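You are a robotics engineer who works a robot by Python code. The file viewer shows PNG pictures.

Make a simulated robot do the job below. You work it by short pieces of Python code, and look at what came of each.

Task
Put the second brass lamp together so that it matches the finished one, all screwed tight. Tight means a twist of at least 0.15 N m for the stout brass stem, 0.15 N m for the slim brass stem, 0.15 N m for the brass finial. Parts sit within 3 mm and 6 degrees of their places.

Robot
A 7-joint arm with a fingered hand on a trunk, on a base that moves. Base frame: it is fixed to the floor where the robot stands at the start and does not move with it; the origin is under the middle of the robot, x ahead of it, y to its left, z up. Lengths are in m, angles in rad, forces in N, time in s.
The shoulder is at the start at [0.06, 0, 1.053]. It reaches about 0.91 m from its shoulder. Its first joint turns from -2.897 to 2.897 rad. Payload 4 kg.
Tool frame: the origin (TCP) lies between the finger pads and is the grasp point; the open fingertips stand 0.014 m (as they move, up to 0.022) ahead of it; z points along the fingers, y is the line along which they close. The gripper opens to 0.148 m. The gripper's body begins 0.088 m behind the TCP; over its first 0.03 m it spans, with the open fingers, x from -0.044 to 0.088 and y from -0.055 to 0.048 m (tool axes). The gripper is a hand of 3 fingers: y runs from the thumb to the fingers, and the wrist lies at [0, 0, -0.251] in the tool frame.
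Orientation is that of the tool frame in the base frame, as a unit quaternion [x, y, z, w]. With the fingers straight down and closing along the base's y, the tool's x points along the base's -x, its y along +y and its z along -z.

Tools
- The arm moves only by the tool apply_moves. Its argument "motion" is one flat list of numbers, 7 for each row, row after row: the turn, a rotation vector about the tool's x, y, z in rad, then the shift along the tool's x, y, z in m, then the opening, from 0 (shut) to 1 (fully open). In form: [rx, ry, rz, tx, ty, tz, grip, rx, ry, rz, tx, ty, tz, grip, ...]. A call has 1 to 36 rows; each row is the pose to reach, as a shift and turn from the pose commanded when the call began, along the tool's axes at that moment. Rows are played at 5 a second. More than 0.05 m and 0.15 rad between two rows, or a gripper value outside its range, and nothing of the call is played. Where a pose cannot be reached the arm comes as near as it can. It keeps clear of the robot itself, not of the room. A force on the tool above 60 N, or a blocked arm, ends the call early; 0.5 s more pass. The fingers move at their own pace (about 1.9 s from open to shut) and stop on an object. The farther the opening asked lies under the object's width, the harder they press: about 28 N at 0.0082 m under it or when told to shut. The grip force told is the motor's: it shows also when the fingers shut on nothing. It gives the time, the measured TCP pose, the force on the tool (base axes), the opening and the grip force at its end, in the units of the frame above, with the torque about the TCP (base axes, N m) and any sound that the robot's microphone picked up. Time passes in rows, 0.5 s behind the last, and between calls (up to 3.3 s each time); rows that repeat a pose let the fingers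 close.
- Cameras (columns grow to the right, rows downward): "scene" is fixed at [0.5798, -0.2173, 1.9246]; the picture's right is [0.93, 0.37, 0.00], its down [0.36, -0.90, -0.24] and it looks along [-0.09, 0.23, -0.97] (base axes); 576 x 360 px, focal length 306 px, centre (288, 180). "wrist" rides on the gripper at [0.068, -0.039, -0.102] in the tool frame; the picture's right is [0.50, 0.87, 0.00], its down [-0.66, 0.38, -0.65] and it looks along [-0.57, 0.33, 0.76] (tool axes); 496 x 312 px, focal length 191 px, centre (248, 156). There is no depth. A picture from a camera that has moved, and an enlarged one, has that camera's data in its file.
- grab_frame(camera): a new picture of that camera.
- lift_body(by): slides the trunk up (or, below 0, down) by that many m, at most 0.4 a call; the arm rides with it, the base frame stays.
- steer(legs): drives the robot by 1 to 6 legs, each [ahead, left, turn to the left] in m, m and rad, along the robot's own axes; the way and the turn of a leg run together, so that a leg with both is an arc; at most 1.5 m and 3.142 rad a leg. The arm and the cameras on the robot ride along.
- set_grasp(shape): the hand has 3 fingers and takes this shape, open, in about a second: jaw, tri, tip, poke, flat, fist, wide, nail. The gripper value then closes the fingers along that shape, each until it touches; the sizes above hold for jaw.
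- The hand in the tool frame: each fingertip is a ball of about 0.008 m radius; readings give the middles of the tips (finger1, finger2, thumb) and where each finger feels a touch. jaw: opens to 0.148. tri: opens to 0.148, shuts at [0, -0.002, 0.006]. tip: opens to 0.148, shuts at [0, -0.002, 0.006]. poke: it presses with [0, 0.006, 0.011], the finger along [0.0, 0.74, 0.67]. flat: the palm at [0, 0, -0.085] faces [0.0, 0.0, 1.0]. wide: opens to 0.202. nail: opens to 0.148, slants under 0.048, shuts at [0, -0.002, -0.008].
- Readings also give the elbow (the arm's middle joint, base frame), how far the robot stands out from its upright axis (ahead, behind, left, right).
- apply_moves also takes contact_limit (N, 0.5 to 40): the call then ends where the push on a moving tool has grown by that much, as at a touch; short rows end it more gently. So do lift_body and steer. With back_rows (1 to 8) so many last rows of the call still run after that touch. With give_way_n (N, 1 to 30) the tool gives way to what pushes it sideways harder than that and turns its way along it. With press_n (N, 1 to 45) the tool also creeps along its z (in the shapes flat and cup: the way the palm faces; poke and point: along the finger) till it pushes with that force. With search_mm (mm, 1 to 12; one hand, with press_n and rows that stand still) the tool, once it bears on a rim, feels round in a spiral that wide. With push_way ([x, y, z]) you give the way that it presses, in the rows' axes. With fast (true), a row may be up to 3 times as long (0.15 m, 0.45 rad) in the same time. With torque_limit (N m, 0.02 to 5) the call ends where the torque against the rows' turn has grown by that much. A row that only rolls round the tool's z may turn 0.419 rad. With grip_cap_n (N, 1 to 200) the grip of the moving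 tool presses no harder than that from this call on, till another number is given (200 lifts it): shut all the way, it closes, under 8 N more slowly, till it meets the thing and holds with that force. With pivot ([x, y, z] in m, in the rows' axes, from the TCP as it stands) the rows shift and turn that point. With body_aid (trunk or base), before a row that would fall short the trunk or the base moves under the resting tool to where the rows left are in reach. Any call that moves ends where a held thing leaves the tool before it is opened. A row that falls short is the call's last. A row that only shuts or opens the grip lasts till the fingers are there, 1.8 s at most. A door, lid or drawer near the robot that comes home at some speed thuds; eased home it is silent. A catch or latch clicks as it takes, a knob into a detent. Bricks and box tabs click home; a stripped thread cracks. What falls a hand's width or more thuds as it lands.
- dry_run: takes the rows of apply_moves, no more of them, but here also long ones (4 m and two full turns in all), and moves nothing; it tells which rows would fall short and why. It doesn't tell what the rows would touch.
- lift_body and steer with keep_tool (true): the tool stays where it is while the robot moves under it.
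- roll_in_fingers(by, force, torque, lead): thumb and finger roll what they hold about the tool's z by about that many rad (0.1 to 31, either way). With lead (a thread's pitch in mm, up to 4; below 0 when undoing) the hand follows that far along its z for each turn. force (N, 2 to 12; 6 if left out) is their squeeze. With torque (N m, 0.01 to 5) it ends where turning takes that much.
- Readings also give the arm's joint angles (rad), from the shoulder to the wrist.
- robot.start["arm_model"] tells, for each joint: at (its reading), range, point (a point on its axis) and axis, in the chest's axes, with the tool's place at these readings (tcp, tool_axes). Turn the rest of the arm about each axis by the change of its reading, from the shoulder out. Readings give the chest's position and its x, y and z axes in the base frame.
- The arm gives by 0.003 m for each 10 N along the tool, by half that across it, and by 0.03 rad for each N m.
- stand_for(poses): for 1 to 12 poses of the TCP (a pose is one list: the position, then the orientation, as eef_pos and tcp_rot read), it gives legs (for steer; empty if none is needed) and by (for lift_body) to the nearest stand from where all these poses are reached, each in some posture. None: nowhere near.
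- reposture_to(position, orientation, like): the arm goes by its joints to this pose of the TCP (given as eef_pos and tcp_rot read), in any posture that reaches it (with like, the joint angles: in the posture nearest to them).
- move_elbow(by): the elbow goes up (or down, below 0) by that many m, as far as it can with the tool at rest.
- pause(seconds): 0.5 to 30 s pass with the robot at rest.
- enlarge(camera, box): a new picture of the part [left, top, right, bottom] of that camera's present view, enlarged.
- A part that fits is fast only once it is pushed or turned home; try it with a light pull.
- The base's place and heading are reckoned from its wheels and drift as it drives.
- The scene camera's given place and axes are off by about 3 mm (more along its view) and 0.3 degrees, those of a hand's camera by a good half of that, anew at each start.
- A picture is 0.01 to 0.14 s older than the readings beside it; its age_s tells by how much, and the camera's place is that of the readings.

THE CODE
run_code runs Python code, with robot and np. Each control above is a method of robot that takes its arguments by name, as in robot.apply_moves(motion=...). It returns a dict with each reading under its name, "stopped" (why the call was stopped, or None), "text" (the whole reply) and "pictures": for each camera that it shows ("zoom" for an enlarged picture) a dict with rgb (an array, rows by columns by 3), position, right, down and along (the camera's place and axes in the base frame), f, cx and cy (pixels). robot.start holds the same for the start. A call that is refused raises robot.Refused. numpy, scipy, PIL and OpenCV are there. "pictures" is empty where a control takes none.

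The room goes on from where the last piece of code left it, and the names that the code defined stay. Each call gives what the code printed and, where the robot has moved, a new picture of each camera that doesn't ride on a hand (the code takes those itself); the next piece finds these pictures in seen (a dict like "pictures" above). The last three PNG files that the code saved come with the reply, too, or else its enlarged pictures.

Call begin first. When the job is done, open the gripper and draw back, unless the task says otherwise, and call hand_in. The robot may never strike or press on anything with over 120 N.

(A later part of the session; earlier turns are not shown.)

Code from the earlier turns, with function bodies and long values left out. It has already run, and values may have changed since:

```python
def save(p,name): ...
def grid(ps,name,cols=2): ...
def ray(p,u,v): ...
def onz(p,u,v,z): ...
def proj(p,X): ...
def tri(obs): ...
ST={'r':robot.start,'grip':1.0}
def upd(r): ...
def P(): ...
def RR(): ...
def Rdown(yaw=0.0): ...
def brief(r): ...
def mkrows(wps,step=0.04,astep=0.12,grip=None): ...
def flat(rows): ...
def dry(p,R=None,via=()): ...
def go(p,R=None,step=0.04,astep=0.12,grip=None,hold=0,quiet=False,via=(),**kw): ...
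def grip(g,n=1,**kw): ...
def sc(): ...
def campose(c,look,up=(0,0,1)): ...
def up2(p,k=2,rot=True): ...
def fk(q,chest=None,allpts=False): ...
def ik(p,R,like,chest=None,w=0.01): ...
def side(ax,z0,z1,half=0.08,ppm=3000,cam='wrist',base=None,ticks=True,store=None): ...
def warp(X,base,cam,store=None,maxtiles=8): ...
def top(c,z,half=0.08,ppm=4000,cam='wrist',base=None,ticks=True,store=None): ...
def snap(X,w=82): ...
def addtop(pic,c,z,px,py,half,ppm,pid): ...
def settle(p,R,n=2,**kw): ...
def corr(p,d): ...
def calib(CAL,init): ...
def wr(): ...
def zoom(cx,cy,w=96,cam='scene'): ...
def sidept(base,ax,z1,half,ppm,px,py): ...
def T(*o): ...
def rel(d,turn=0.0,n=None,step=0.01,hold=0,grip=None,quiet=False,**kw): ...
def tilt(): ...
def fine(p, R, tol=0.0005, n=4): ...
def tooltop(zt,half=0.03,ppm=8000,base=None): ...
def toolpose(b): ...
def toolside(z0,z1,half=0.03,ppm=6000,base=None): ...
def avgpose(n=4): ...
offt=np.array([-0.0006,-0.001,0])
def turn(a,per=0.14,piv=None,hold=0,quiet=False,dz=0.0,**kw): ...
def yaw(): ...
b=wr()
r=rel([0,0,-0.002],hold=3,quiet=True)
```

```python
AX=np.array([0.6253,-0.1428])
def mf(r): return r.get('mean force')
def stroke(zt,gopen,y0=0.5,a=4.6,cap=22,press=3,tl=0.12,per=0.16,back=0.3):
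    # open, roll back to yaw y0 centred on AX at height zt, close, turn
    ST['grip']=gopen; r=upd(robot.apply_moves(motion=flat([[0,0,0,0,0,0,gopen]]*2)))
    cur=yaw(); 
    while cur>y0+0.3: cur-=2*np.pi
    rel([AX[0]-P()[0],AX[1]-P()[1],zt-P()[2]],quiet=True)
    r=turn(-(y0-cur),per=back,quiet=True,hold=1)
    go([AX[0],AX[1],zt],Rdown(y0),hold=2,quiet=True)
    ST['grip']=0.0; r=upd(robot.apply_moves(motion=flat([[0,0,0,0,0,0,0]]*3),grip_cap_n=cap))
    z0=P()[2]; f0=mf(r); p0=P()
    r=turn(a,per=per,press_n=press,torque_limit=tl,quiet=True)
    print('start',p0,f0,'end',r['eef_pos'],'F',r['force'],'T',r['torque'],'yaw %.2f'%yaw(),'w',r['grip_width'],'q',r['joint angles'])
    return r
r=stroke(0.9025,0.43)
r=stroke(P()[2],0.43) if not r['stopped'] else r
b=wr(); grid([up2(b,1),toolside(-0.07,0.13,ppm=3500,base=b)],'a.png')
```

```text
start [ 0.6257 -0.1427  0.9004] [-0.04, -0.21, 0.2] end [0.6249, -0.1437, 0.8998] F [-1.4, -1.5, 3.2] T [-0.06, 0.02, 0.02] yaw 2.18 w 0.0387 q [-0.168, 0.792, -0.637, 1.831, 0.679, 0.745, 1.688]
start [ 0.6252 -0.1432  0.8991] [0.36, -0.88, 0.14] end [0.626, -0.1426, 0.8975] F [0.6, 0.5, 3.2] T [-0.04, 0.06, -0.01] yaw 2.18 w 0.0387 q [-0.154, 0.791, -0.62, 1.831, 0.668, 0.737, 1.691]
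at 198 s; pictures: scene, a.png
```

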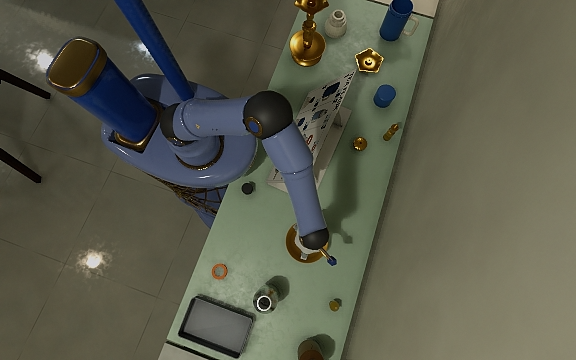

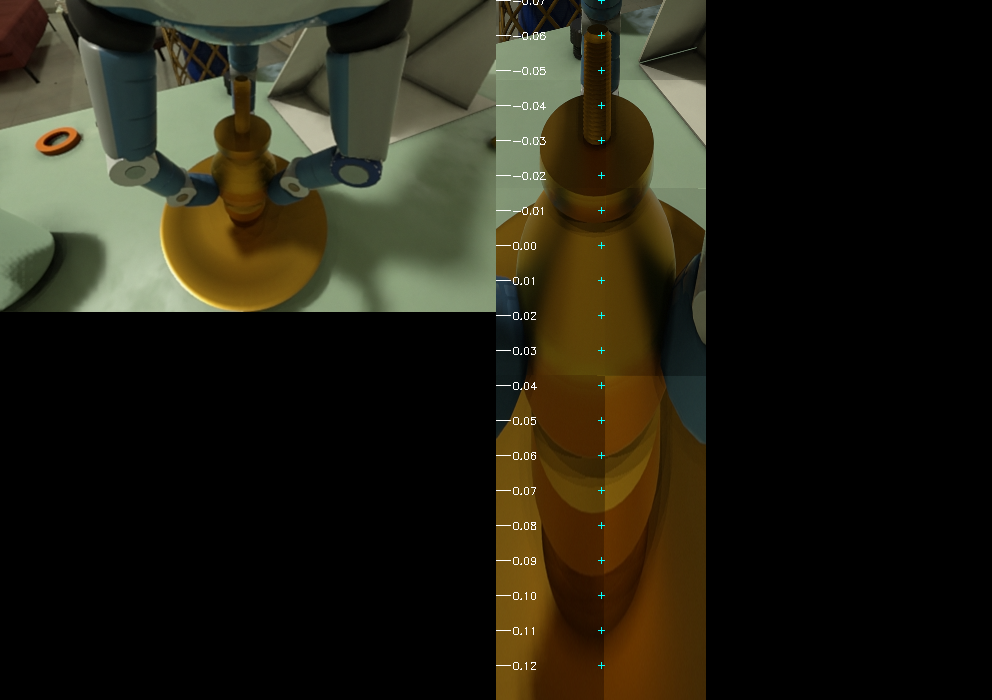

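```python
zt=0.8985
for i in range(4):
    r=stroke(zt,0.43); zt-=0.0011
    if r['stopped']: break
b=wr(); grid([up2(b,1),toolside(-0.07,0.13,ppm=3500,base=b)],'a.png')
```

```text
start [ 0.6248 -0.1433  0.8979] [-0.07, -0.33, -0.04] end [0.6264, -0.1436, 0.896] F [3.4, -0.1, 2.5] T [0.03, -0.01, 0.0] yaw 2.17 w 0.0398 q [-0.154, 0.792, -0.616, 1.834, 0.665, 0.724, 1.7]
start [ 0.6265 -0.1438  0.897 ] [0.41, -0.69, 0.08] end [0.625, -0.142, 0.8947] F [1.4, 1.4, 2.4] T [0.13, -0.11, 0.03] yaw 2.17 w 0.0377 q [-0.148, 0.794, -0.611, 1.831, 0.661, 0.728, 1.707]
{'time_s': 240.7, 'eef_pos': [0.6249, -0.1415, 0.8952], 'force': [0.7, 0.4, 2.0], 'torque': [0.03, 0.06, 0.0], 'grip_width': 0.0381, 'grasp_force': 21.9, 'joint angles': [0.112, 0.712, -0.26, 1.829, 0.283, 0.641, 0.492], 'stopped': 'stopped in row 21: the torque grew by the amount asked; the commanded pose is now the measured one'}
   ['touch: [[0.0188, 0.0119, 0.0051], [-0.0191, 0.0107, 0.0057], [-0.0001, -0.0203, 0.0062]]', "joints allow a turn about the tool's z of: [3.142, -4.538]", 'stopped in row 21: the torque grew by the amount asked; the commanded pose is now the measured one']
start [ 0.6255 -0.1435  0.8961] [0.45, -0.04, 0.08] end [0.6249, -0.1415, 0.8952] F [0.7, 0.4, 2.0] T [0.03, 0.06, 0.0] yaw -2.61 w 0.0381 q [0.112, 0.712, -0.26, 1.829, 0.283, 0.641, 0.492]
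at 241 s; pictures: scene, a.png
```

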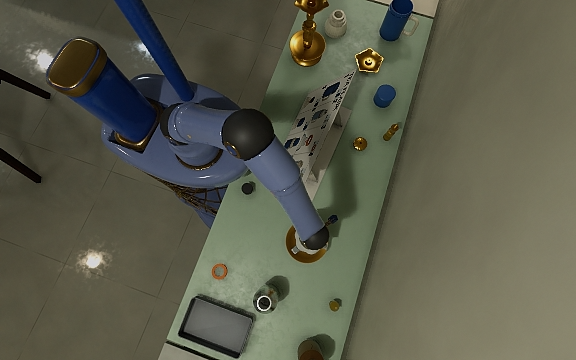

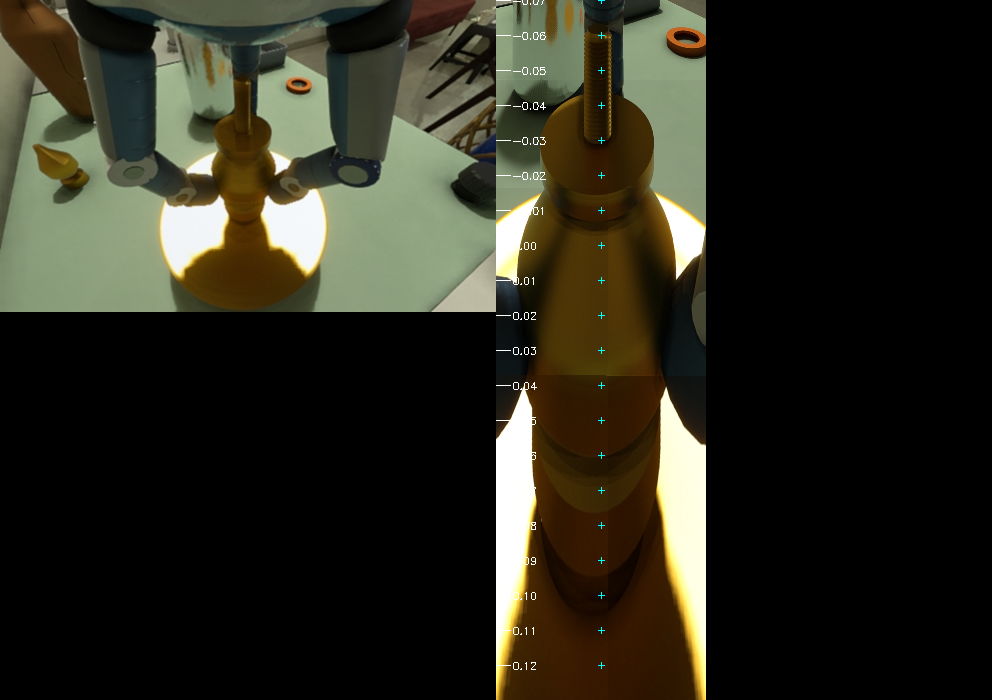

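```python
def tq(n=4):
    t=[];f=[]
    for i in range(n):
        r=upd(robot.pause(seconds=0.5)); t.append(r['torque']); f.append(r['mean force'])
    return np.mean(t,0),np.mean(f,0)
def tighten(goal=0.29,step=0.025,nmax=14,n=3):
    tot=0
    for i in range(nmax):
        r=upd(robot.apply_moves(motion=flat([[0,0,step/2,0,0,0,0],[0,0,step,0,0,0,0],[0,0,step,0,0,0,0]]))); tot+=step
        t,f=tq(n); print('%.3f yaw %.3f Tz %.3f'%(tot,yaw(),t[2]),t[:2].round(2),f.round(1),[l for l in r['text'].split('\n') if 'sound' in l or 'heard' in l],r['stopped'])
        if t[2]>=goal or r['stopped']: break
    return t[2]
print(tq()); B0=wr()
tighten(nmax=10)
```

```text
(array([ 0.005 ,  0.0375, -0.025 ]), array([0.475 , 0.6375, 1.39  ]))
0.025 yaw -2.624 Tz 0.023 [0.04 0.04] [-1.5  2.2  0.8] [] None
0.050 yaw -2.649 Tz 0.110 [0.02 0.03] [-1.7  2.7  1.1] [] None
0.075 yaw -2.671 Tz 0.187 [-0.01  0.01] [-0.4  0.8  0.7] [] None
0.100 yaw -2.696 Tz 0.193 [0.01 0.03] [-0.8  2.4  0.8] [] None
0.125 yaw -2.722 Tz 0.187 [-0.02  0.07] [-1.4  2.2  0.7] [] None
0.150 yaw -2.743 Tz 0.183 [-0.    0.03] [-0.6  0.8  0.5] [] None
0.175 yaw -2.771 Tz 0.223 [-0.01  0.05] [-1.4  2.1  0.7] [] None
0.200 yaw -2.796 Tz 0.223 [-0.03  0.05] [-0.4  0.5  0.6] [] None
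0.225 yaw -2.822 Tz 0.213 [0.02 0.04] [-1.2  2.5  0.7] [] None
0.250 yaw -2.844 Tz 0.243 [0.02 0.06] [-1.2  2.3  0.7] [] None
at 265 s; pictures: scene
```

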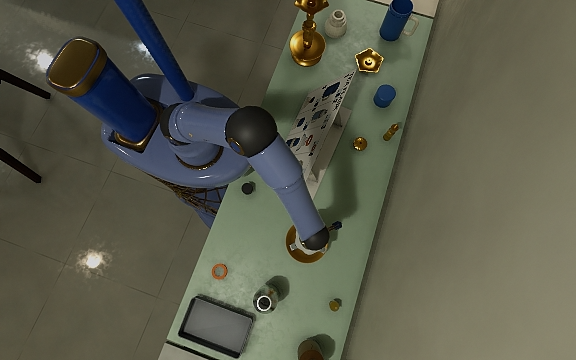

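```python
tighten(goal=0.31,step=0.05,nmax=7,n=4)
```

```text
0.050 yaw -2.895 Tz 0.253 [0.01 0.04] [-0.7  1.9  3.3] [] None
0.100 yaw -2.945 Tz 0.273 [0.   0.04] [-0.6  0.3  0.5] [] None
0.150 yaw -2.987 Tz 0.300 [-0.    0.04] [0.1 0.  1. ] [] None
0.200 yaw -3.044 Tz 0.325 [0.   0.06] [-1.3  2.6  0.5] [] None
at 276 s; pictures: scene
```

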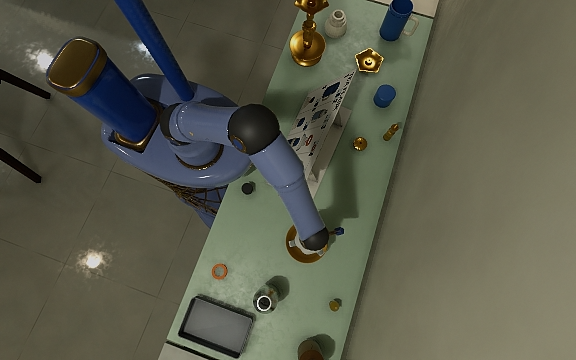

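```python
turn(-0.07,quiet=True,hold=1); print(tq(2))
grip(0.43,2)
rel([0,0,0.09],step=0.015,quiet=True)
go([0.625,-0.143,0.985],Rdown(-2.095),hold=2,quiet=True)
b=wr(); a1=top(AX,0.9235,half=0.03,ppm=8000,base=b)
go([0.64,-0.143,1.15],Rdown(-1.8),quiet=True)
r=upd(robot.steer(legs=[[0.02,0.2,0]])); brief(r); print(r['robot x, y, heading'],r['chest position'],r['elbow'])
b=wr(); grid([a1,up2(b,1)],'a.png')
```

```text
(array([0.015, 0.05 , 0.065]), array([2.48 , 1.365, 0.16 ]))
{'time_s': 279.1, 'eef_pos': [0.6242, -0.1425, 0.8957], 'force': [0.1, -0.3, -0.1], 'torque': [0.01, 0.0, 0.02], 'grip_width': 0.0635, 'grasp_force': 0.0, 'joint angles': [0.047, 0.726, -0.347, 1.831, 0.382, 0.656, 0.789], 'stopped': None}
   ['mean force: [0.74, 0.48, 0.37]', "joints allow a turn about the tool's z of: [2.793, -4.887]"]
{'time_s': 286.4, 'eef_pos': [0.6604, 0.0671, 1.1505], 'force': [-0.3, 0.0, 0.1], 'torque': [0.01, -0.03, 0.02], 'grip_width': 0.0635, 'grasp_force': 0.1, 'joint angles': [0.171, 0.361, -0.18, 1.494, 0.07, 1.288, -0.129], 'stopped': None}
[0.1517, 0.2074, 0.007] [0.1488, 0.2072, 1.1529] [0.3558, 0.1778, 1.4536]
at 286 s; pictures: scene, a.png
```

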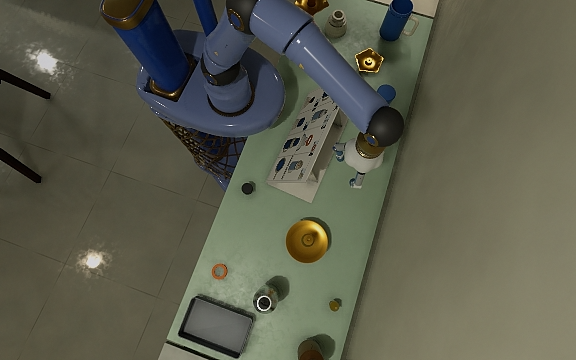

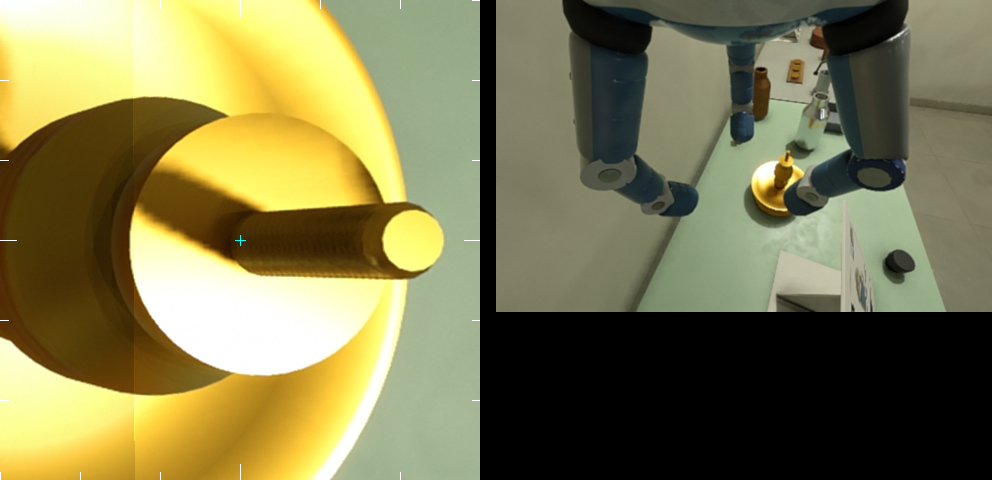

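```python
Rk=Rdown(1.047)
print(dry([0.69,0.28,1.13],Rk,via=[([0.68,0.18,1.14],Rdown(-0.4))]))
go([0.69,0.28,1.13],Rk,via=[([0.68,0.18,1.14],Rdown(-0.4))],hold=1)
go([0.69,0.28,0.95],Rk,step=0.03,hold=3); print(ST['r']['elbow'])
KN=np.array([0.684,0.29]); SL=np.array([0.777,0.356])
b=wr(); BK=b
grid([up2(b,1),top(KN,0.805,half=0.04,ppm=6000,base=b),side(SL,0.77,0.92,half=0.04,ppm=4000,base=b)],'a.png',3)
```

```text
every row is in reach
fingertips at the last pose, as now bent (base frame): [[0.656, 0.261, 1.124], [0.691, 0.321, 1.124], [0.725, 0.261, 1.124]]
{'time_s': 291.8, 'eef_pos': [0.6907, 0.2803, 1.1301], 'force': [-1.2, 0.0, -0.3], 'torque': [-0.01, -0.03, -0.01], 'grip_width': 0.0635, 'grasp_force': 0.0, 'joint angles': [0.147, 0.435, 0.412, 1.48, -0.185, 1.26, -2.33], 'stopped': None}
   ["joints allow a turn about the tool's z of: [6.283, -1.222]"]
{'time_s': 293.9, 'eef_pos': [0.6896, 0.2815, 0.9507], 'force': [0.1, -0.2, -0.1], 'torque': [-0.02, 0.02, 0.04], 'grip_width': 0.0635, 'grasp_force': 0.1, 'joint angles': [0.108, 0.667, 0.351, 1.707, -0.295, 0.822, -2.239], 'stopped': None}
   ['mean force: [0.15, 0.21, -0.37]', "joints allow a turn about the tool's z of: [6.283, -1.222]"]
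[0.443, 0.199, 1.3969]
at 294 s; pictures: scene, a.png
```

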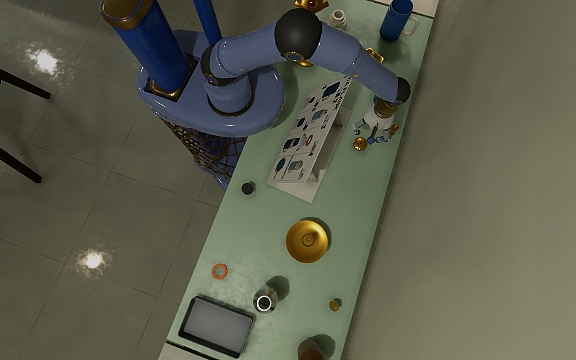

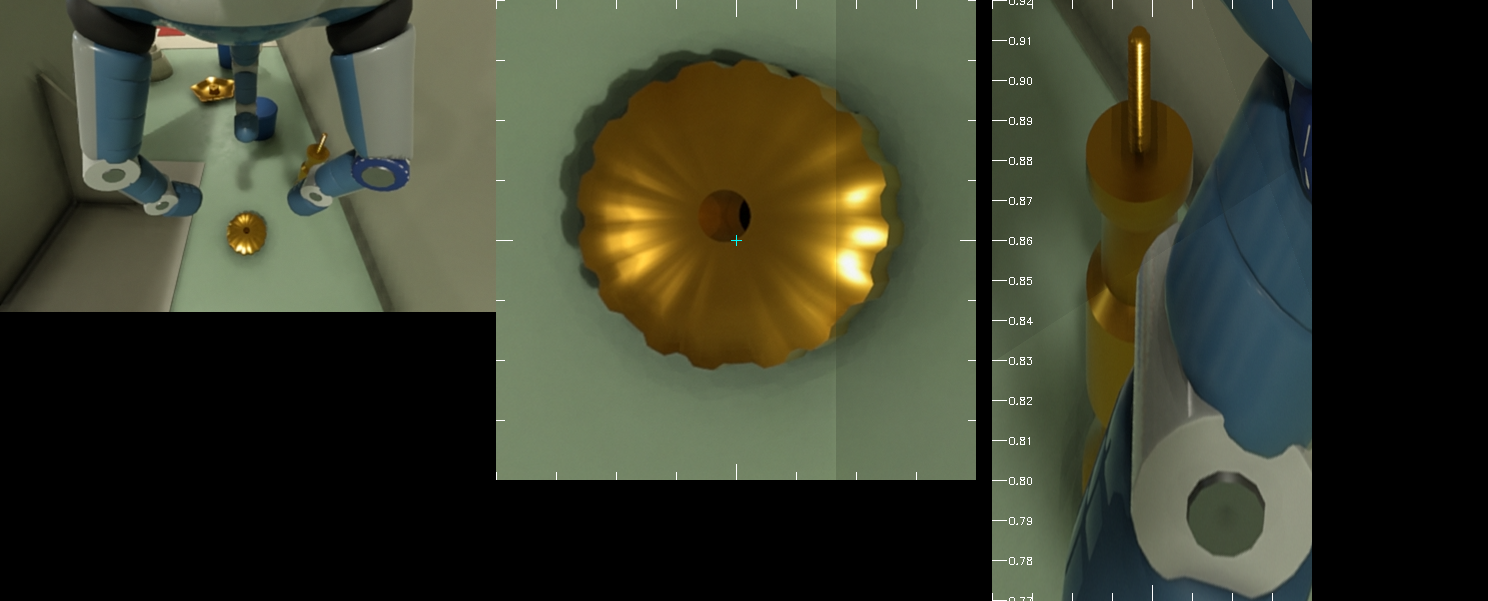

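```python
go([0.70,0.20,0.84],Rk,step=0.03,hold=3,via=[([0.70,0.20,0.95],Rk)],quiet=True); rel([0,0,0],hold=1,quiet=True)
KN2=np.array([0.688,0.292]); 
b=wr(); BK2=b
grid([up2(b,1),side(KN2,0.76,0.83,half=0.04,ppm=6000,base=b),side(SL,0.77,0.92,half=0.04,ppm=4000,base=b)],'a.png',3)
```

```text
at 297 s; pictures: scene, a.png
```

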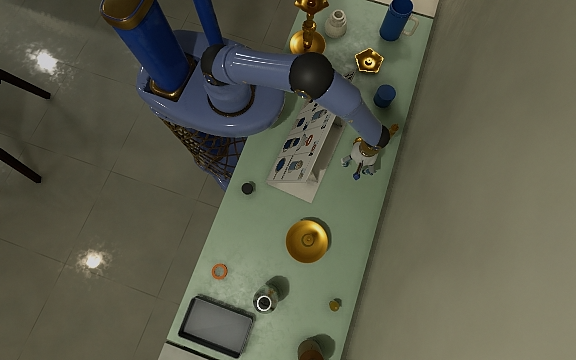

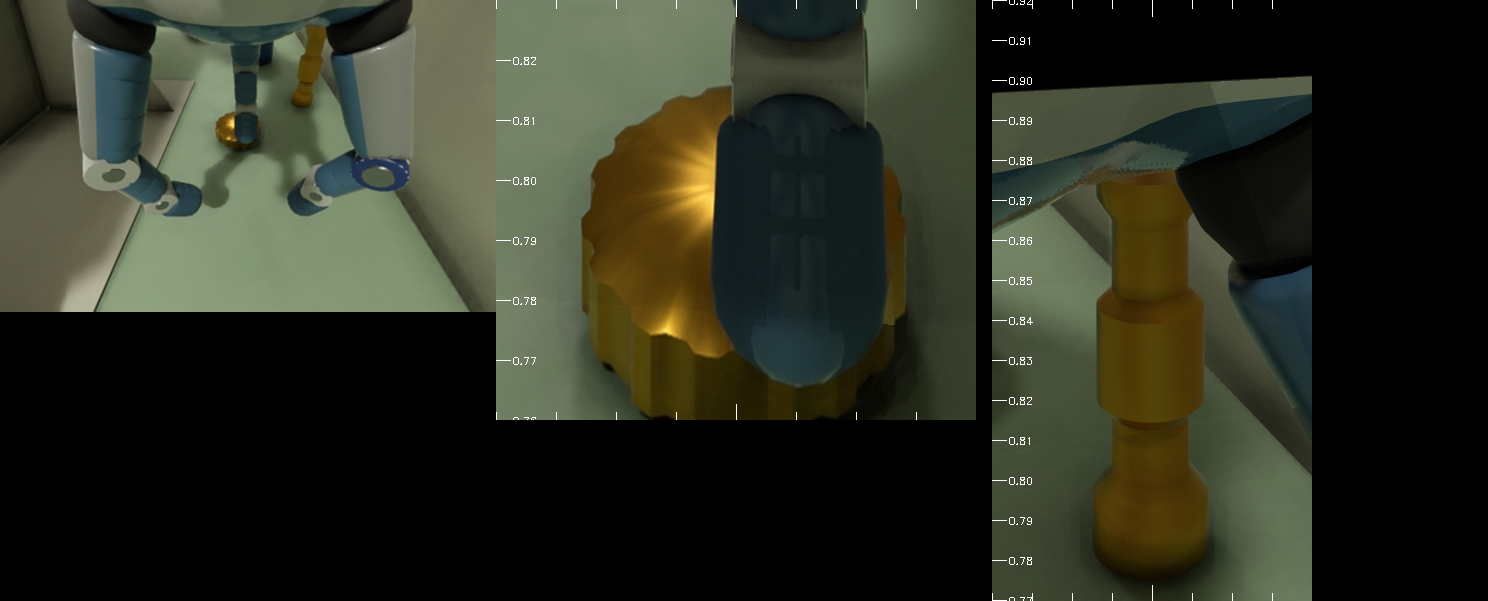

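```python
KN=np.array([0.6888,0.293])
grip(0.5,2)
go([KN[0],KN[1],0.85],Rk,step=0.02,via=[([0.70,0.20,0.85],Rk)],hold=2,quiet=True)
go([KN[0],KN[1],0.825],Rk,step=0.02,hold=2)
rel([KN[0]-P()[0],KN[1]-P()[1],0.7975-P()[2]],step=0.002,contact_limit=4,hold=1)
b=wr(); grid([up2(b,1),tooltop(-0.003,half=0.04,ppm=6000,base=b)],'a.png')
```

```text
{'time_s': 297.3, 'eef_pos': [0.6976, 0.1993, 0.8373], 'force': [-0.9, 0.6, -0.9], 'torque': [0.01, -0.02, 0.0], 'grip_width': 0.0732, 'grasp_force': 0.1, 'joint angles': [0.211, 0.899, 0.258, 1.682, -0.358, 0.609, -2.367], 'stopped': None}
   ['mean force: [-0.21, 0.23, -0.23]', "joints allow a turn about the tool's z of: [6.283, -1.047]"]
{'time_s': 299.9, 'eef_pos': [0.6901, 0.2937, 0.8258], 'force': [0.5, 0.1, -0.6], 'torque': [0.01, -0.03, -0.03], 'grip_width': 0.0733, 'grasp_force': 0.1, 'joint angles': [0.012, 0.923, 0.253, 1.681, -0.367, 0.586, -2.164], 'stopped': None}
   ['mean force: [0.15, -0.17, -0.55]', "joints allow a turn about the tool's z of: [6.283, -1.396]"]
{'time_s': 303.3, 'eef_pos': [0.6877, 0.2916, 0.7981], 'force': [-0.6, -0.3, 0.7], 'torque': [-0.02, 0.0, -0.01], 'grip_width': 0.0733, 'grasp_force': 0.1, 'joint angles': [0.012, 0.986, 0.243, 1.663, -0.38, 0.541, -2.161], 'stopped': None}
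   ["joints allow a turn about the tool's z of: [6.283, -1.396]"]
at 303 s; pictures: scene, a.png
```

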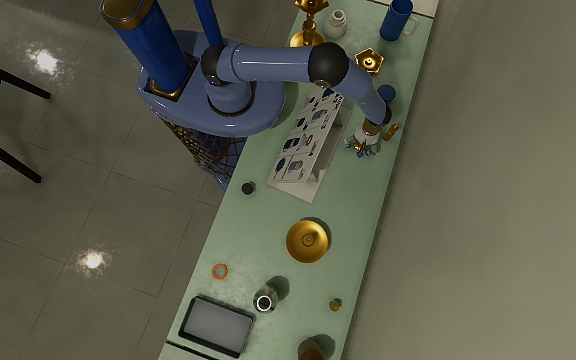

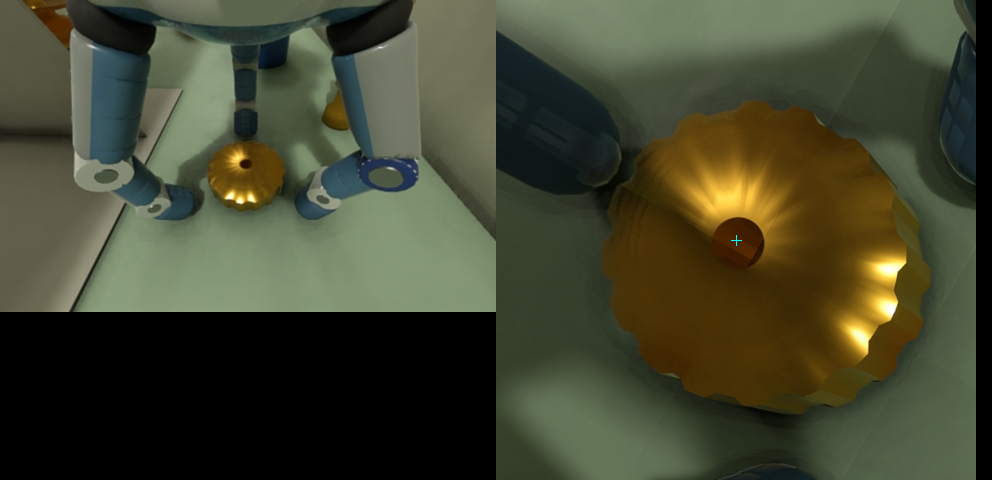

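```python
r=grip(0.0,3,grip_cap_n=14); print(r['fingertips'])
r=rel([0,0,0.04],step=0.008,hold=3); print(r['fingertips'],tilt())
b=wr(); grid([up2(b,1),tooltop(-0.003,half=0.04,ppm=6000,base=b)],'a.png')
print(dry([0.66,-0.08,1.06],Rdown(-0.524),via=[([0.70,0.25,1.10],Rk),([0.69,0.0,1.10],Rdown(0.2))]))
```

```text
{'time_s': 305.3, 'eef_pos': [0.6884, 0.2928, 0.7972], 'force': [0.7, -0.6, -0.8], 'torque': [0.0, 0.02, -0.02], 'grip_width': 0.0473, 'grasp_force': 14.5, 'joint angles': [0.01, 0.988, 0.243, 1.663, -0.38, 0.541, -2.161], 'stopped': None}
   ['mean force: [0.14, -0.15, 0.03]', 'touch: [[0.022, 0.014, 0.0058], [-0.0229, 0.0141, 0.0066], [0.0005, -0.0261, 0.0058]]', "joints allow a turn about the tool's z of: [6.283, -1.396]"]
[[0.0269, 0.0156, 0.0057], [-0.028, 0.0165, 0.0066], [0.0, -0.0306, 0.0059]]
{'time_s': 307.0, 'eef_pos': [0.6876, 0.2938, 0.8388], 'force': [0.4, 0.1, -2.9], 'torque': [-0.02, 0.02, -0.03], 'grip_width': 0.0475, 'grasp_force': 13.9, 'joint angles': [0.014, 0.892, 0.246, 1.695, -0.328, 0.6, -2.199], 'stopped': None}
   ['mean force: [0.26, 0.14, -2.77]', 'touch: [[0.0215, 0.014, 0.0064], [-0.0234, 0.0148, 0.0062], [0.0001, -0.0258, 0.0062]]', "joints allow a turn about the tool's z of: [6.283, -1.396]"]
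[[0.0269, 0.0156, 0.0057], [-0.028, 0.0165, 0.0066], [-0.0001, -0.0306, 0.0048]] [-0.005   0.0087 -0.9999]
every row is in reach
fingertips at the last pose, as now bent (base frame): [[0.644, -0.054, 1.053], [0.692, -0.081, 1.054], [0.645, -0.106, 1.054]]
at 307 s; pictures: scene, a.png
```

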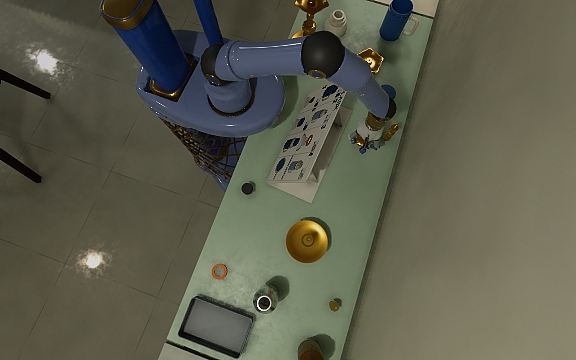

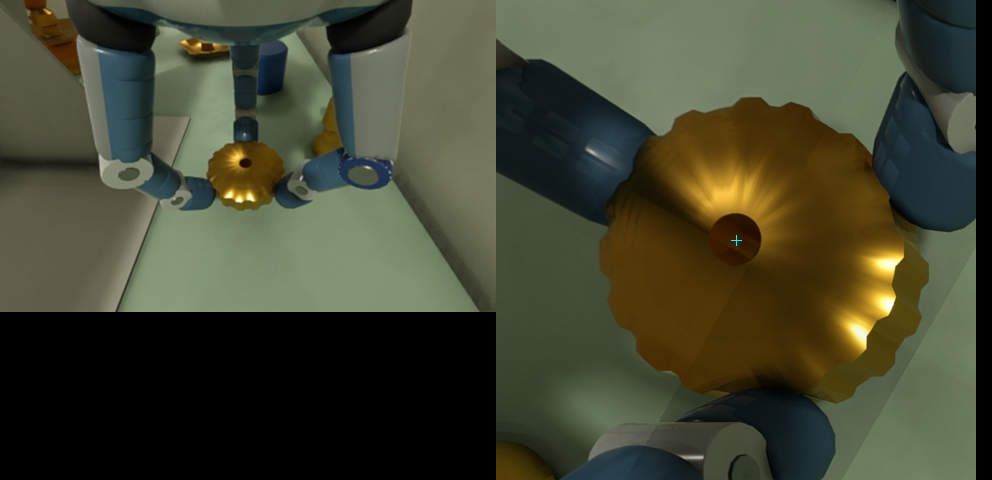

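```python
go([0.70,0.25,1.10],Rk,via=[([0.69,0.28,0.95],Rk)],step=0.03,quiet=True)
go([0.625,-0.143,1.06],Rdown(-0.524),via=[([0.69,0.0,1.10],Rdown(0.2))],step=0.03,hold=1)
def views(ax,ztcp,yaws,zc,half=0.015,ppm=12000,mode='top'):
    ims=[];PIC=[]
    for y in yaws:
        go([ax[0],ax[1],ztcp],Rdown(y),astep=0.14,hold=3,quiet=True); rel([0,0,0],hold=1,quiet=True)
        b=wr();PIC.append(b);ims.append(top(ax,zc,half=half,ppm=ppm,base=b))
    return ims,PIC
def toppt(b,c,z,px,py,half=0.015,ppm=12000):
    u,v=proj(b,np.array([c[0]+half-py/ppm,c[1]+half-px/ppm,z])); return (b,u,v)
ims,PIC=views(AX,1.06,(-0.524,-2.095,-3.666),0.956); grid(ims,'a.png',3); brief(ST['r'])
```

```text
{'time_s': 313.3, 'eef_pos': [0.6233, -0.1441, 1.0606], 'force': [-0.6, -0.3, -3.7], 'torque': [0.01, 0.02, 0.01], 'grip_width': 0.0477, 'grasp_force': 13.8, 'joint angles': [0.656, 0.646, -0.077, 1.318, 0.049, 1.178, -1.777], 'stopped': None}
   ['touch: [[0.0216, 0.0135, 0.0057], [-0.0219, 0.0148, 0.0056], [-0.0004, -0.0252, 0.0051]]', "joints allow a turn about the tool's z of: [5.236, -1.745]"]
{'time_s': 322.0, 'eef_pos': [0.6254, -0.1423, 1.061], 'force': [-0.2, -0.8, -2.5], 'torque': [-0.02, 0.01, 0.02], 'grip_width': 0.0456, 'grasp_force': 13.1, 'joint angles': [0.271, 0.75, -0.73, 1.319, 0.496, 1.251, 1.079], 'stopped': None}
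   ['mean force: [0.3, -0.13, -2.97]', 'touch: [[0.022, 0.0141, 0.0058], [-0.0227, 0.0147, 0.0056], [0.0002, -0.0241, 0.0062]]', "joints allow a turn about the tool's z of: [2.094, -4.887]"]
at 322 s; pictures: scene, a.png
```

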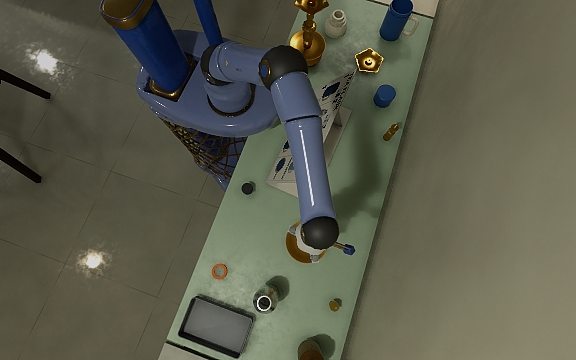

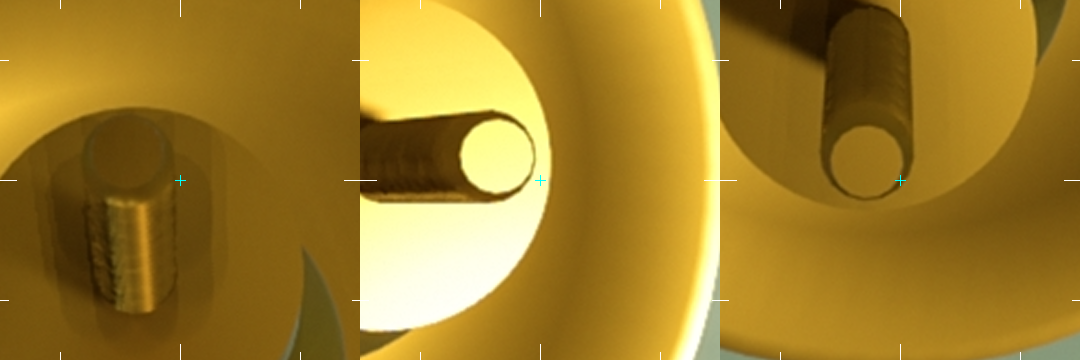

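```python
X=T(*[toppt(b,AX,0.956,*pp) for b,pp in zip(PIC,[(128,153),(497-360,156),(866-720,161)])])
AX=X[:2].copy(); ZS=X[2]
Rw=Rdown(-2.095)
go([AX[0],AX[1],1.03],Rw,astep=0.14,hold=1,quiet=True)
b=wr(); a1=tooltop(-0.003,half=0.03,ppm=6000,base=b)
E=[]
for z in (1.0,0.992,0.986):
    if not E: go([AX[0],AX[1],z],Rw,hold=3,quiet=True)
    else: rel([0,0,z-P()[2]],hold=3,quiet=True)
    E.append(P()[:2]-AX)
print(np.array(E)*1000,tilt()); grid([a1],'a.png',1)
```

```text
[ 0.6272 -0.1391  0.9567] res mm [np.float64(0.7), np.float64(0.2), np.float64(0.8)]
[[-1.63159156  0.34439577]
 [ 1.46840844 -0.35560423]
 [ 0.26840844  0.34439577]] [-0.0015 -0.0055 -1.    ]
at 328 s; pictures: scene, a.png
```

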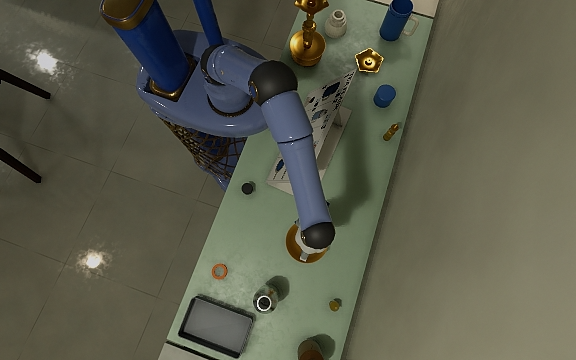

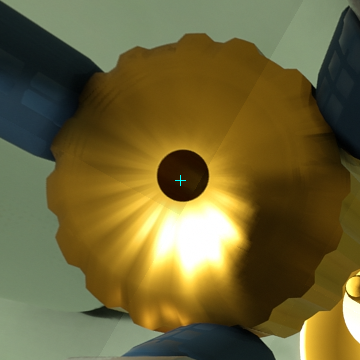

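```python
rel([-0.0009,-0.0002,-0.006],hold=1,quiet=True)
r=rel([0,0,-0.016],step=0.0008,contact_limit=3.5,hold=2)
r=upd(robot.pause(seconds=0.6)); brief(r)
```

```text
{'time_s': 330.6, 'eef_pos': [0.6273, -0.1403, 0.9757], 'force': [-0.3, 0.9, -1.8], 'torque': [0.03, 0.0, 0.01], 'grip_width': 0.0458, 'grasp_force': 13.9, 'joint angles': [0.457, 0.777, -0.375, 1.412, 0.302, 1.009, -0.368], 'stopped': "stopped in row 8: the force on the tool changed by as much as was asked; the commanded pose now lies on the row's line, as far along as the tool got"}
   ['touch: [[0.0223, 0.0151, 0.0054], [-0.023, 0.0164, 0.0061], [0.0, -0.0237, 0.0062]]', "joints allow a turn about the tool's z of: [3.84, -3.316]", "stopped in row 8: the force on the tool changed by as much as was asked; the commanded pose now lies on the row's line, as far along as the tool got"]
{'time_s': 331.2, 'eef_pos': [0.6273, -0.1403, 0.9757], 'force': [-0.6, 0.3, -2.7], 'torque': [0.02, 0.0, 0.04], 'grip_width': 0.0458, 'grasp_force': 14.1, 'joint angles': [0.457, 0.777, -0.375, 1.412, 0.302, 1.009, -0.368], 'stopped': None}
   ['mean force: [-0.19, 0.3, -1.87]', 'touch: [[0.0222, 0.0152, 0.0059], [-0.0228, 0.0162, 0.0066], [-0.0002, -0.024, 0.0062]]']
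at 331 s; pictures: scene
```

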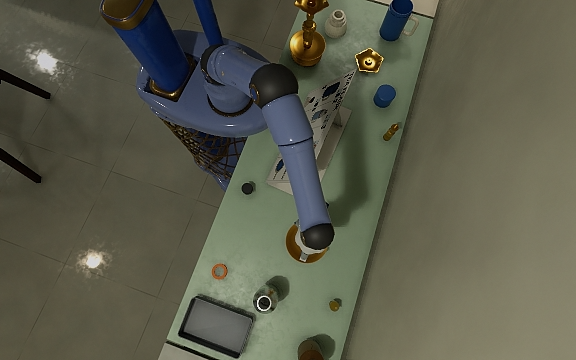

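```python
r=upd(robot.apply_moves(motion=flat([[0,0,0,0,0,0,0]]*4),press_n=4,search_mm=3)); brief(r); print(r['fingertips'])
b=wr(); grid([up2(b,1),tooltop(-0.003,half=0.04,ppm=6000,base=b)],'a.png')
```

```text
{'time_s': 346.7, 'eef_pos': [0.6268, -0.1379, 0.9463], 'force': [-0.4, 0.3, -2.1], 'torque': [-0.01, -0.02, -0.01], 'grip_width': 0.0476, 'grasp_force': 14.3, 'joint angles': [0.466, 0.817, -0.353, 1.438, 0.311, 0.944, -0.374], 'stopped': 'stopped in row 4: it sank and bears again, or is held from two sides; the commanded pose is now the measured one'}
   ['mean force: [0.02, 0.27, -1.46]', 'touch: [[0.0221, 0.015, 0.0065], [-0.0229, 0.0151, 0.0052], [0.0003, -0.0245, 0.006]]', "joints allow a turn about the tool's z of: [3.84, -3.491]", 'the tool went since the first touch: [-0.0009, 0.0029, -0.03]', 'stopped in row 4: it sank and bears again, or is held from two sides; the commanded pose is now the measured one']
[[0.0254, 0.0164, 0.0058], [-0.0283, 0.0166, 0.0055], [0.0011, -0.0303, 0.0062]]
at 347 s; pictures: scene, a.png
```

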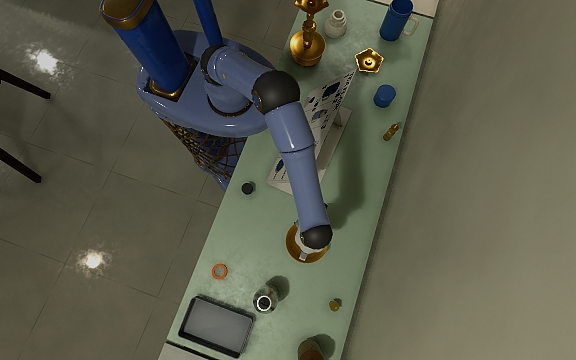

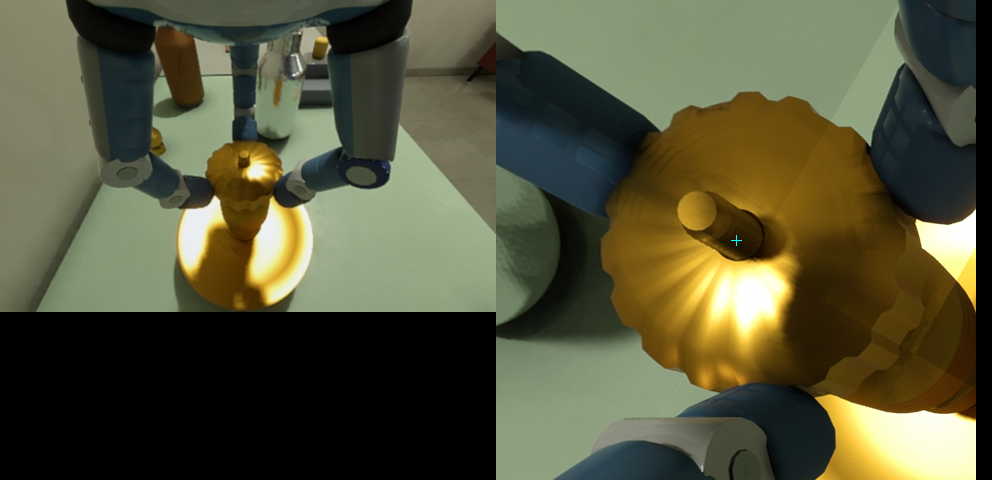

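```python
AX=np.array([0.6277,-0.138])
grip(0.5,2); rel([0,0,0.05],step=0.015,hold=1,quiet=True)
b=wr(); a1=side(AX,0.91,0.975,half=0.035,ppm=7000,base=b)
Rs=Rdown(-1.53)
go([0.70,0.05,1.10],Rs,via=[([0.628,-0.138,1.08],Rw)],quiet=True)
grip(0.33,2)
go([0.735,0.356,0.97],Rs,via=[([0.72,0.33,1.10],Rs)],hold=3); rel([0,0,0],hold=1,quiet=True)
b=wr(); BS=b; grid([a1,up2(b,1),side(SL,0.77,0.92,half=0.04,ppm=4000,base=b)],'a.png',3); print(ST['r']['elbow'])
```

```text
{'time_s': 348.3, 'eef_pos': [0.6269, -0.138, 0.946], 'force': [-1.3, -0.3, 0.1], 'torque': [-0.01, 0.0, 0.01], 'grip_width': 0.0732, 'grasp_force': 0.1, 'joint angles': [0.466, 0.817, -0.351, 1.438, 0.312, 0.944, -0.374], 'stopped': None}
   ['mean force: [0.28, 0.07, 0.14]', "joints allow a turn about the tool's z of: [3.84, -3.491]"]
{'time_s': 353.2, 'eef_pos': [0.7014, 0.0493, 1.1011], 'force': [0.2, 0.1, -0.2], 'torque': [-0.01, 0.03, 0.02], 'grip_width': 0.0483, 'grasp_force': 0.0, 'joint angles': [0.164, 0.538, -0.225, 1.384, 0.12, 1.236, -0.433], 'stopped': None}
   ['mean force: [-0.16, -0.08, 0.13]', "joints allow a turn about the tool's z of: [4.014, -2.793]"]
{'time_s': 356.3, 'eef_pos': [0.7315, 0.3568, 0.9702], 'force': [-0.3, 0.2, -0.2], 'torque': [0.02, 0.02, -0.05], 'grip_width': 0.0483, 'grasp_force': 0.0, 'joint angles': [-0.358, 0.752, -0.129, 1.422, 0.106, 0.97, 0.161], 'stopped': None}
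   ['mean force: [0.3, -0.07, -0.5]', "joints allow a turn about the tool's z of: [3.316, -3.84]"]
[0.4487, 0.2919, 1.3767]
at 357 s; pictures: scene, a.png
```

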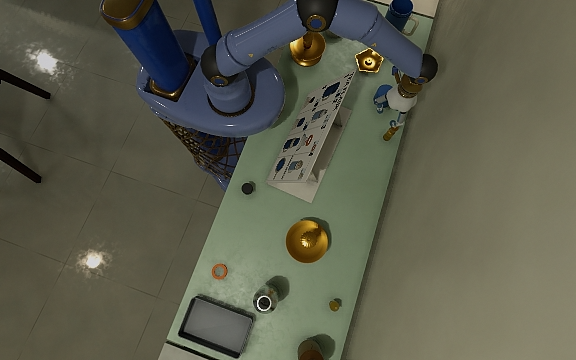

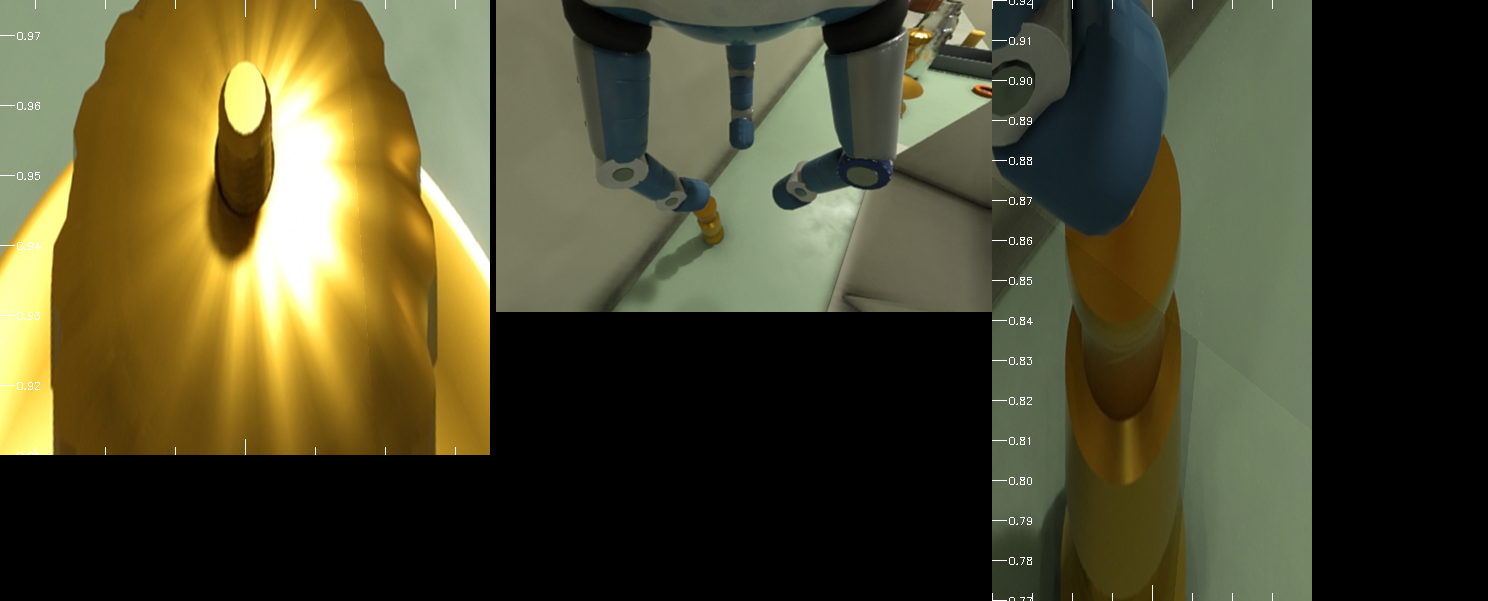

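```python
X=T(sidept(BS,SL,0.92,.04,4000,131,215),sidept(BK,SL,0.92,.04,4000,147,152),sidept(BK2,SL,0.92,.04,4000,158,168))
SL=X[:2].copy()
go([SL[0],SL[1],0.94],Rs,step=0.005,contact_limit=4,hold=2); rel([0,0,0],hold=1,quiet=True)
b=wr(); grid([up2(b,1),top(SL,X[2],half=0.03,ppm=8000,base=b)],'a.png')
s=zoom(405,105,120); save(s,'b.png')
```

```text
[0.778  0.364  0.8753] res mm [np.float64(0.8), np.float64(0.5), np.float64(1.2)]
{'time_s': 359.8, 'eef_pos': [0.7786, 0.3635, 0.9402], 'force': [-0.1, 0.1, -0.1], 'torque': [0.03, -0.01, -0.02], 'grip_width': 0.0483, 'grasp_force': 0.1, 'joint angles': [-0.328, 0.942, -0.12, 1.159, 0.112, 1.047, 0.159], 'stopped': None}
   ['mean force: [0.15, 0.36, 0.44]', "joints allow a turn about the tool's z of: [3.142, -3.665]"]
at 360 s; pictures: scene, a.png, b.png
```

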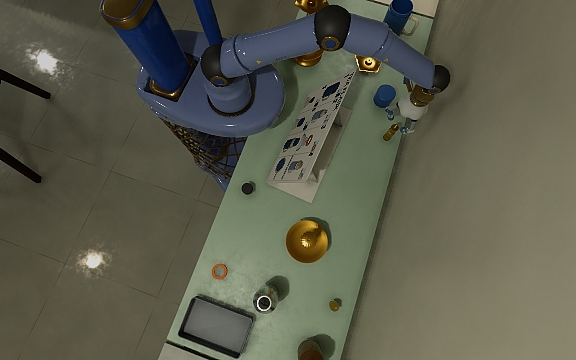

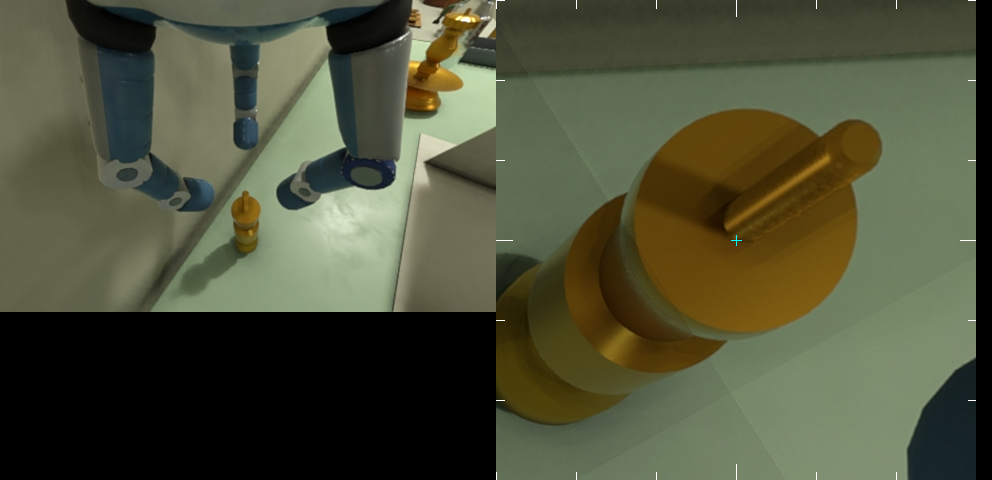

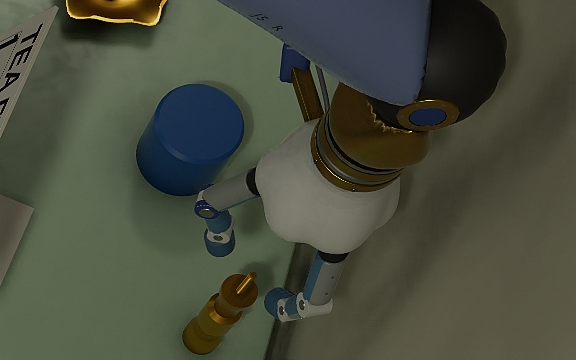

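```python
rel([0.0012,-0.0002,0.84-P()[2]],step=0.005,contact_limit=4,hold=1)
b=wr(); grid([up2(b,1),tooltop(0.84-0.8765,base=b)],'a.png')
```

```text
{'time_s': 365.0, 'eef_pos': [0.7808, 0.3643, 0.8396], 'force': [0.7, 0.0, 0.2], 'torque': [-0.01, -0.03, 0.0], 'grip_width': 0.0483, 'grasp_force': 0.1, 'joint angles': [-0.319, 1.121, -0.103, 1.14, 0.12, 0.888, 0.157], 'stopped': None}
   ["joints allow a turn about the tool's z of: [3.316, -3.665]"]
at 365 s; pictures: scene, a.png
```

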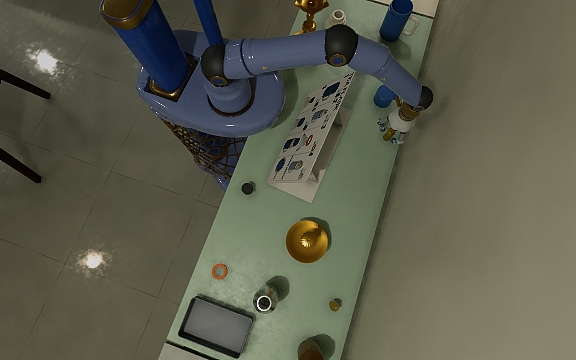

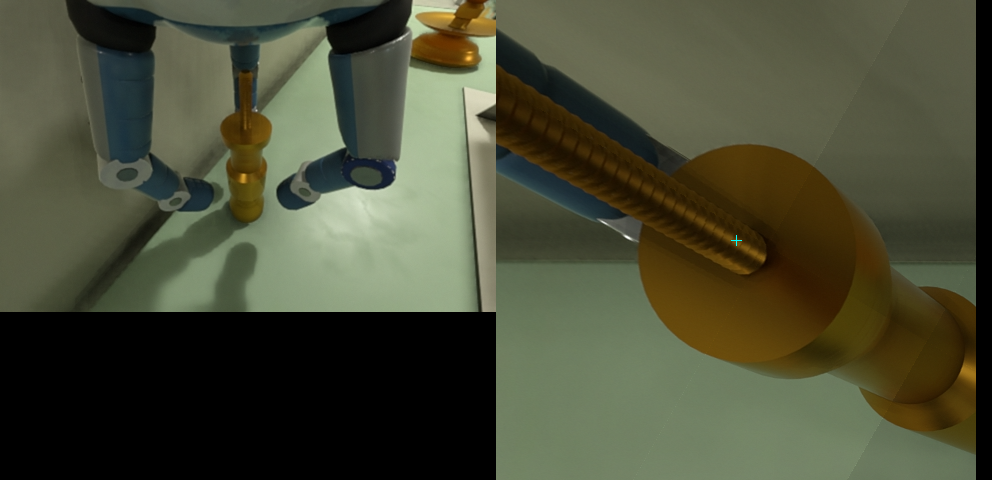

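```python
r=grip(0.0,3,grip_cap_n=20); print(r['fingertips']); ZG=P()[2]
r=rel([-0.004,0,0.04],step=0.008,hold=3); print(r['fingertips'],tilt())
go([0.72,0.33,1.12],Rs,via=[([0.74,0.35,0.98],Rs)],step=0.03,hold=1,quiet=True)
b=wr(); grid([toolside(-0.08,0.10,ppm=4000,base=b),tooltop(-0.035,base=b)],'a.png')
```

```text
{'time_s': 367.3, 'eef_pos': [0.7791, 0.3651, 0.8393], 'force': [-1.3, -1.0, 0.2], 'torque': [-0.01, -0.01, 0.01], 'grip_width': 0.0227, 'grasp_force': 13.9, 'joint angles': [-0.319, 1.121, -0.103, 1.138, 0.12, 0.887, 0.157], 'stopped': None}
   ['mean force: [-0.06, -0.06, -0.09]', 'touch: [[0.0106, 0.0058, 0.0064], [-0.011, 0.0076, 0.0059], [0.0004, -0.015, 0.0056]]', "joints allow a turn about the tool's z of: [3.316, -3.665]"]
[[0.0145, 0.0087, 0.0063], [-0.0158, 0.0097, 0.0055], [-0.0006, -0.0198, 0.0063]]
{'time_s': 369.3, 'eef_pos': [0.7753, 0.3644, 0.8798], 'force': [-0.4, -0.5, -4.4], 'torque': [0.03, -0.02, -0.01], 'grip_width': 0.0227, 'grasp_force': 19.9, 'joint angles': [-0.325, 1.031, -0.106, 1.185, 0.113, 0.93, 0.159], 'stopped': None}
   ['mean force: [-0.28, -0.05, -3.91]', 'touch: [[0.0104, 0.0062, 0.0057], [-0.012, 0.0071, 0.0055], [-0.0004, -0.0156, 0.0065]]', "joints allow a turn about the tool's z of: [3.316, -3.665]"]
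[[0.0145, 0.0087, 0.0063], [-0.0153, 0.0096, 0.0059], [-0.0006, -0.0198, 0.0063]] [ 0.  0. -1.]
at 372 s; pictures: scene, a.png
```

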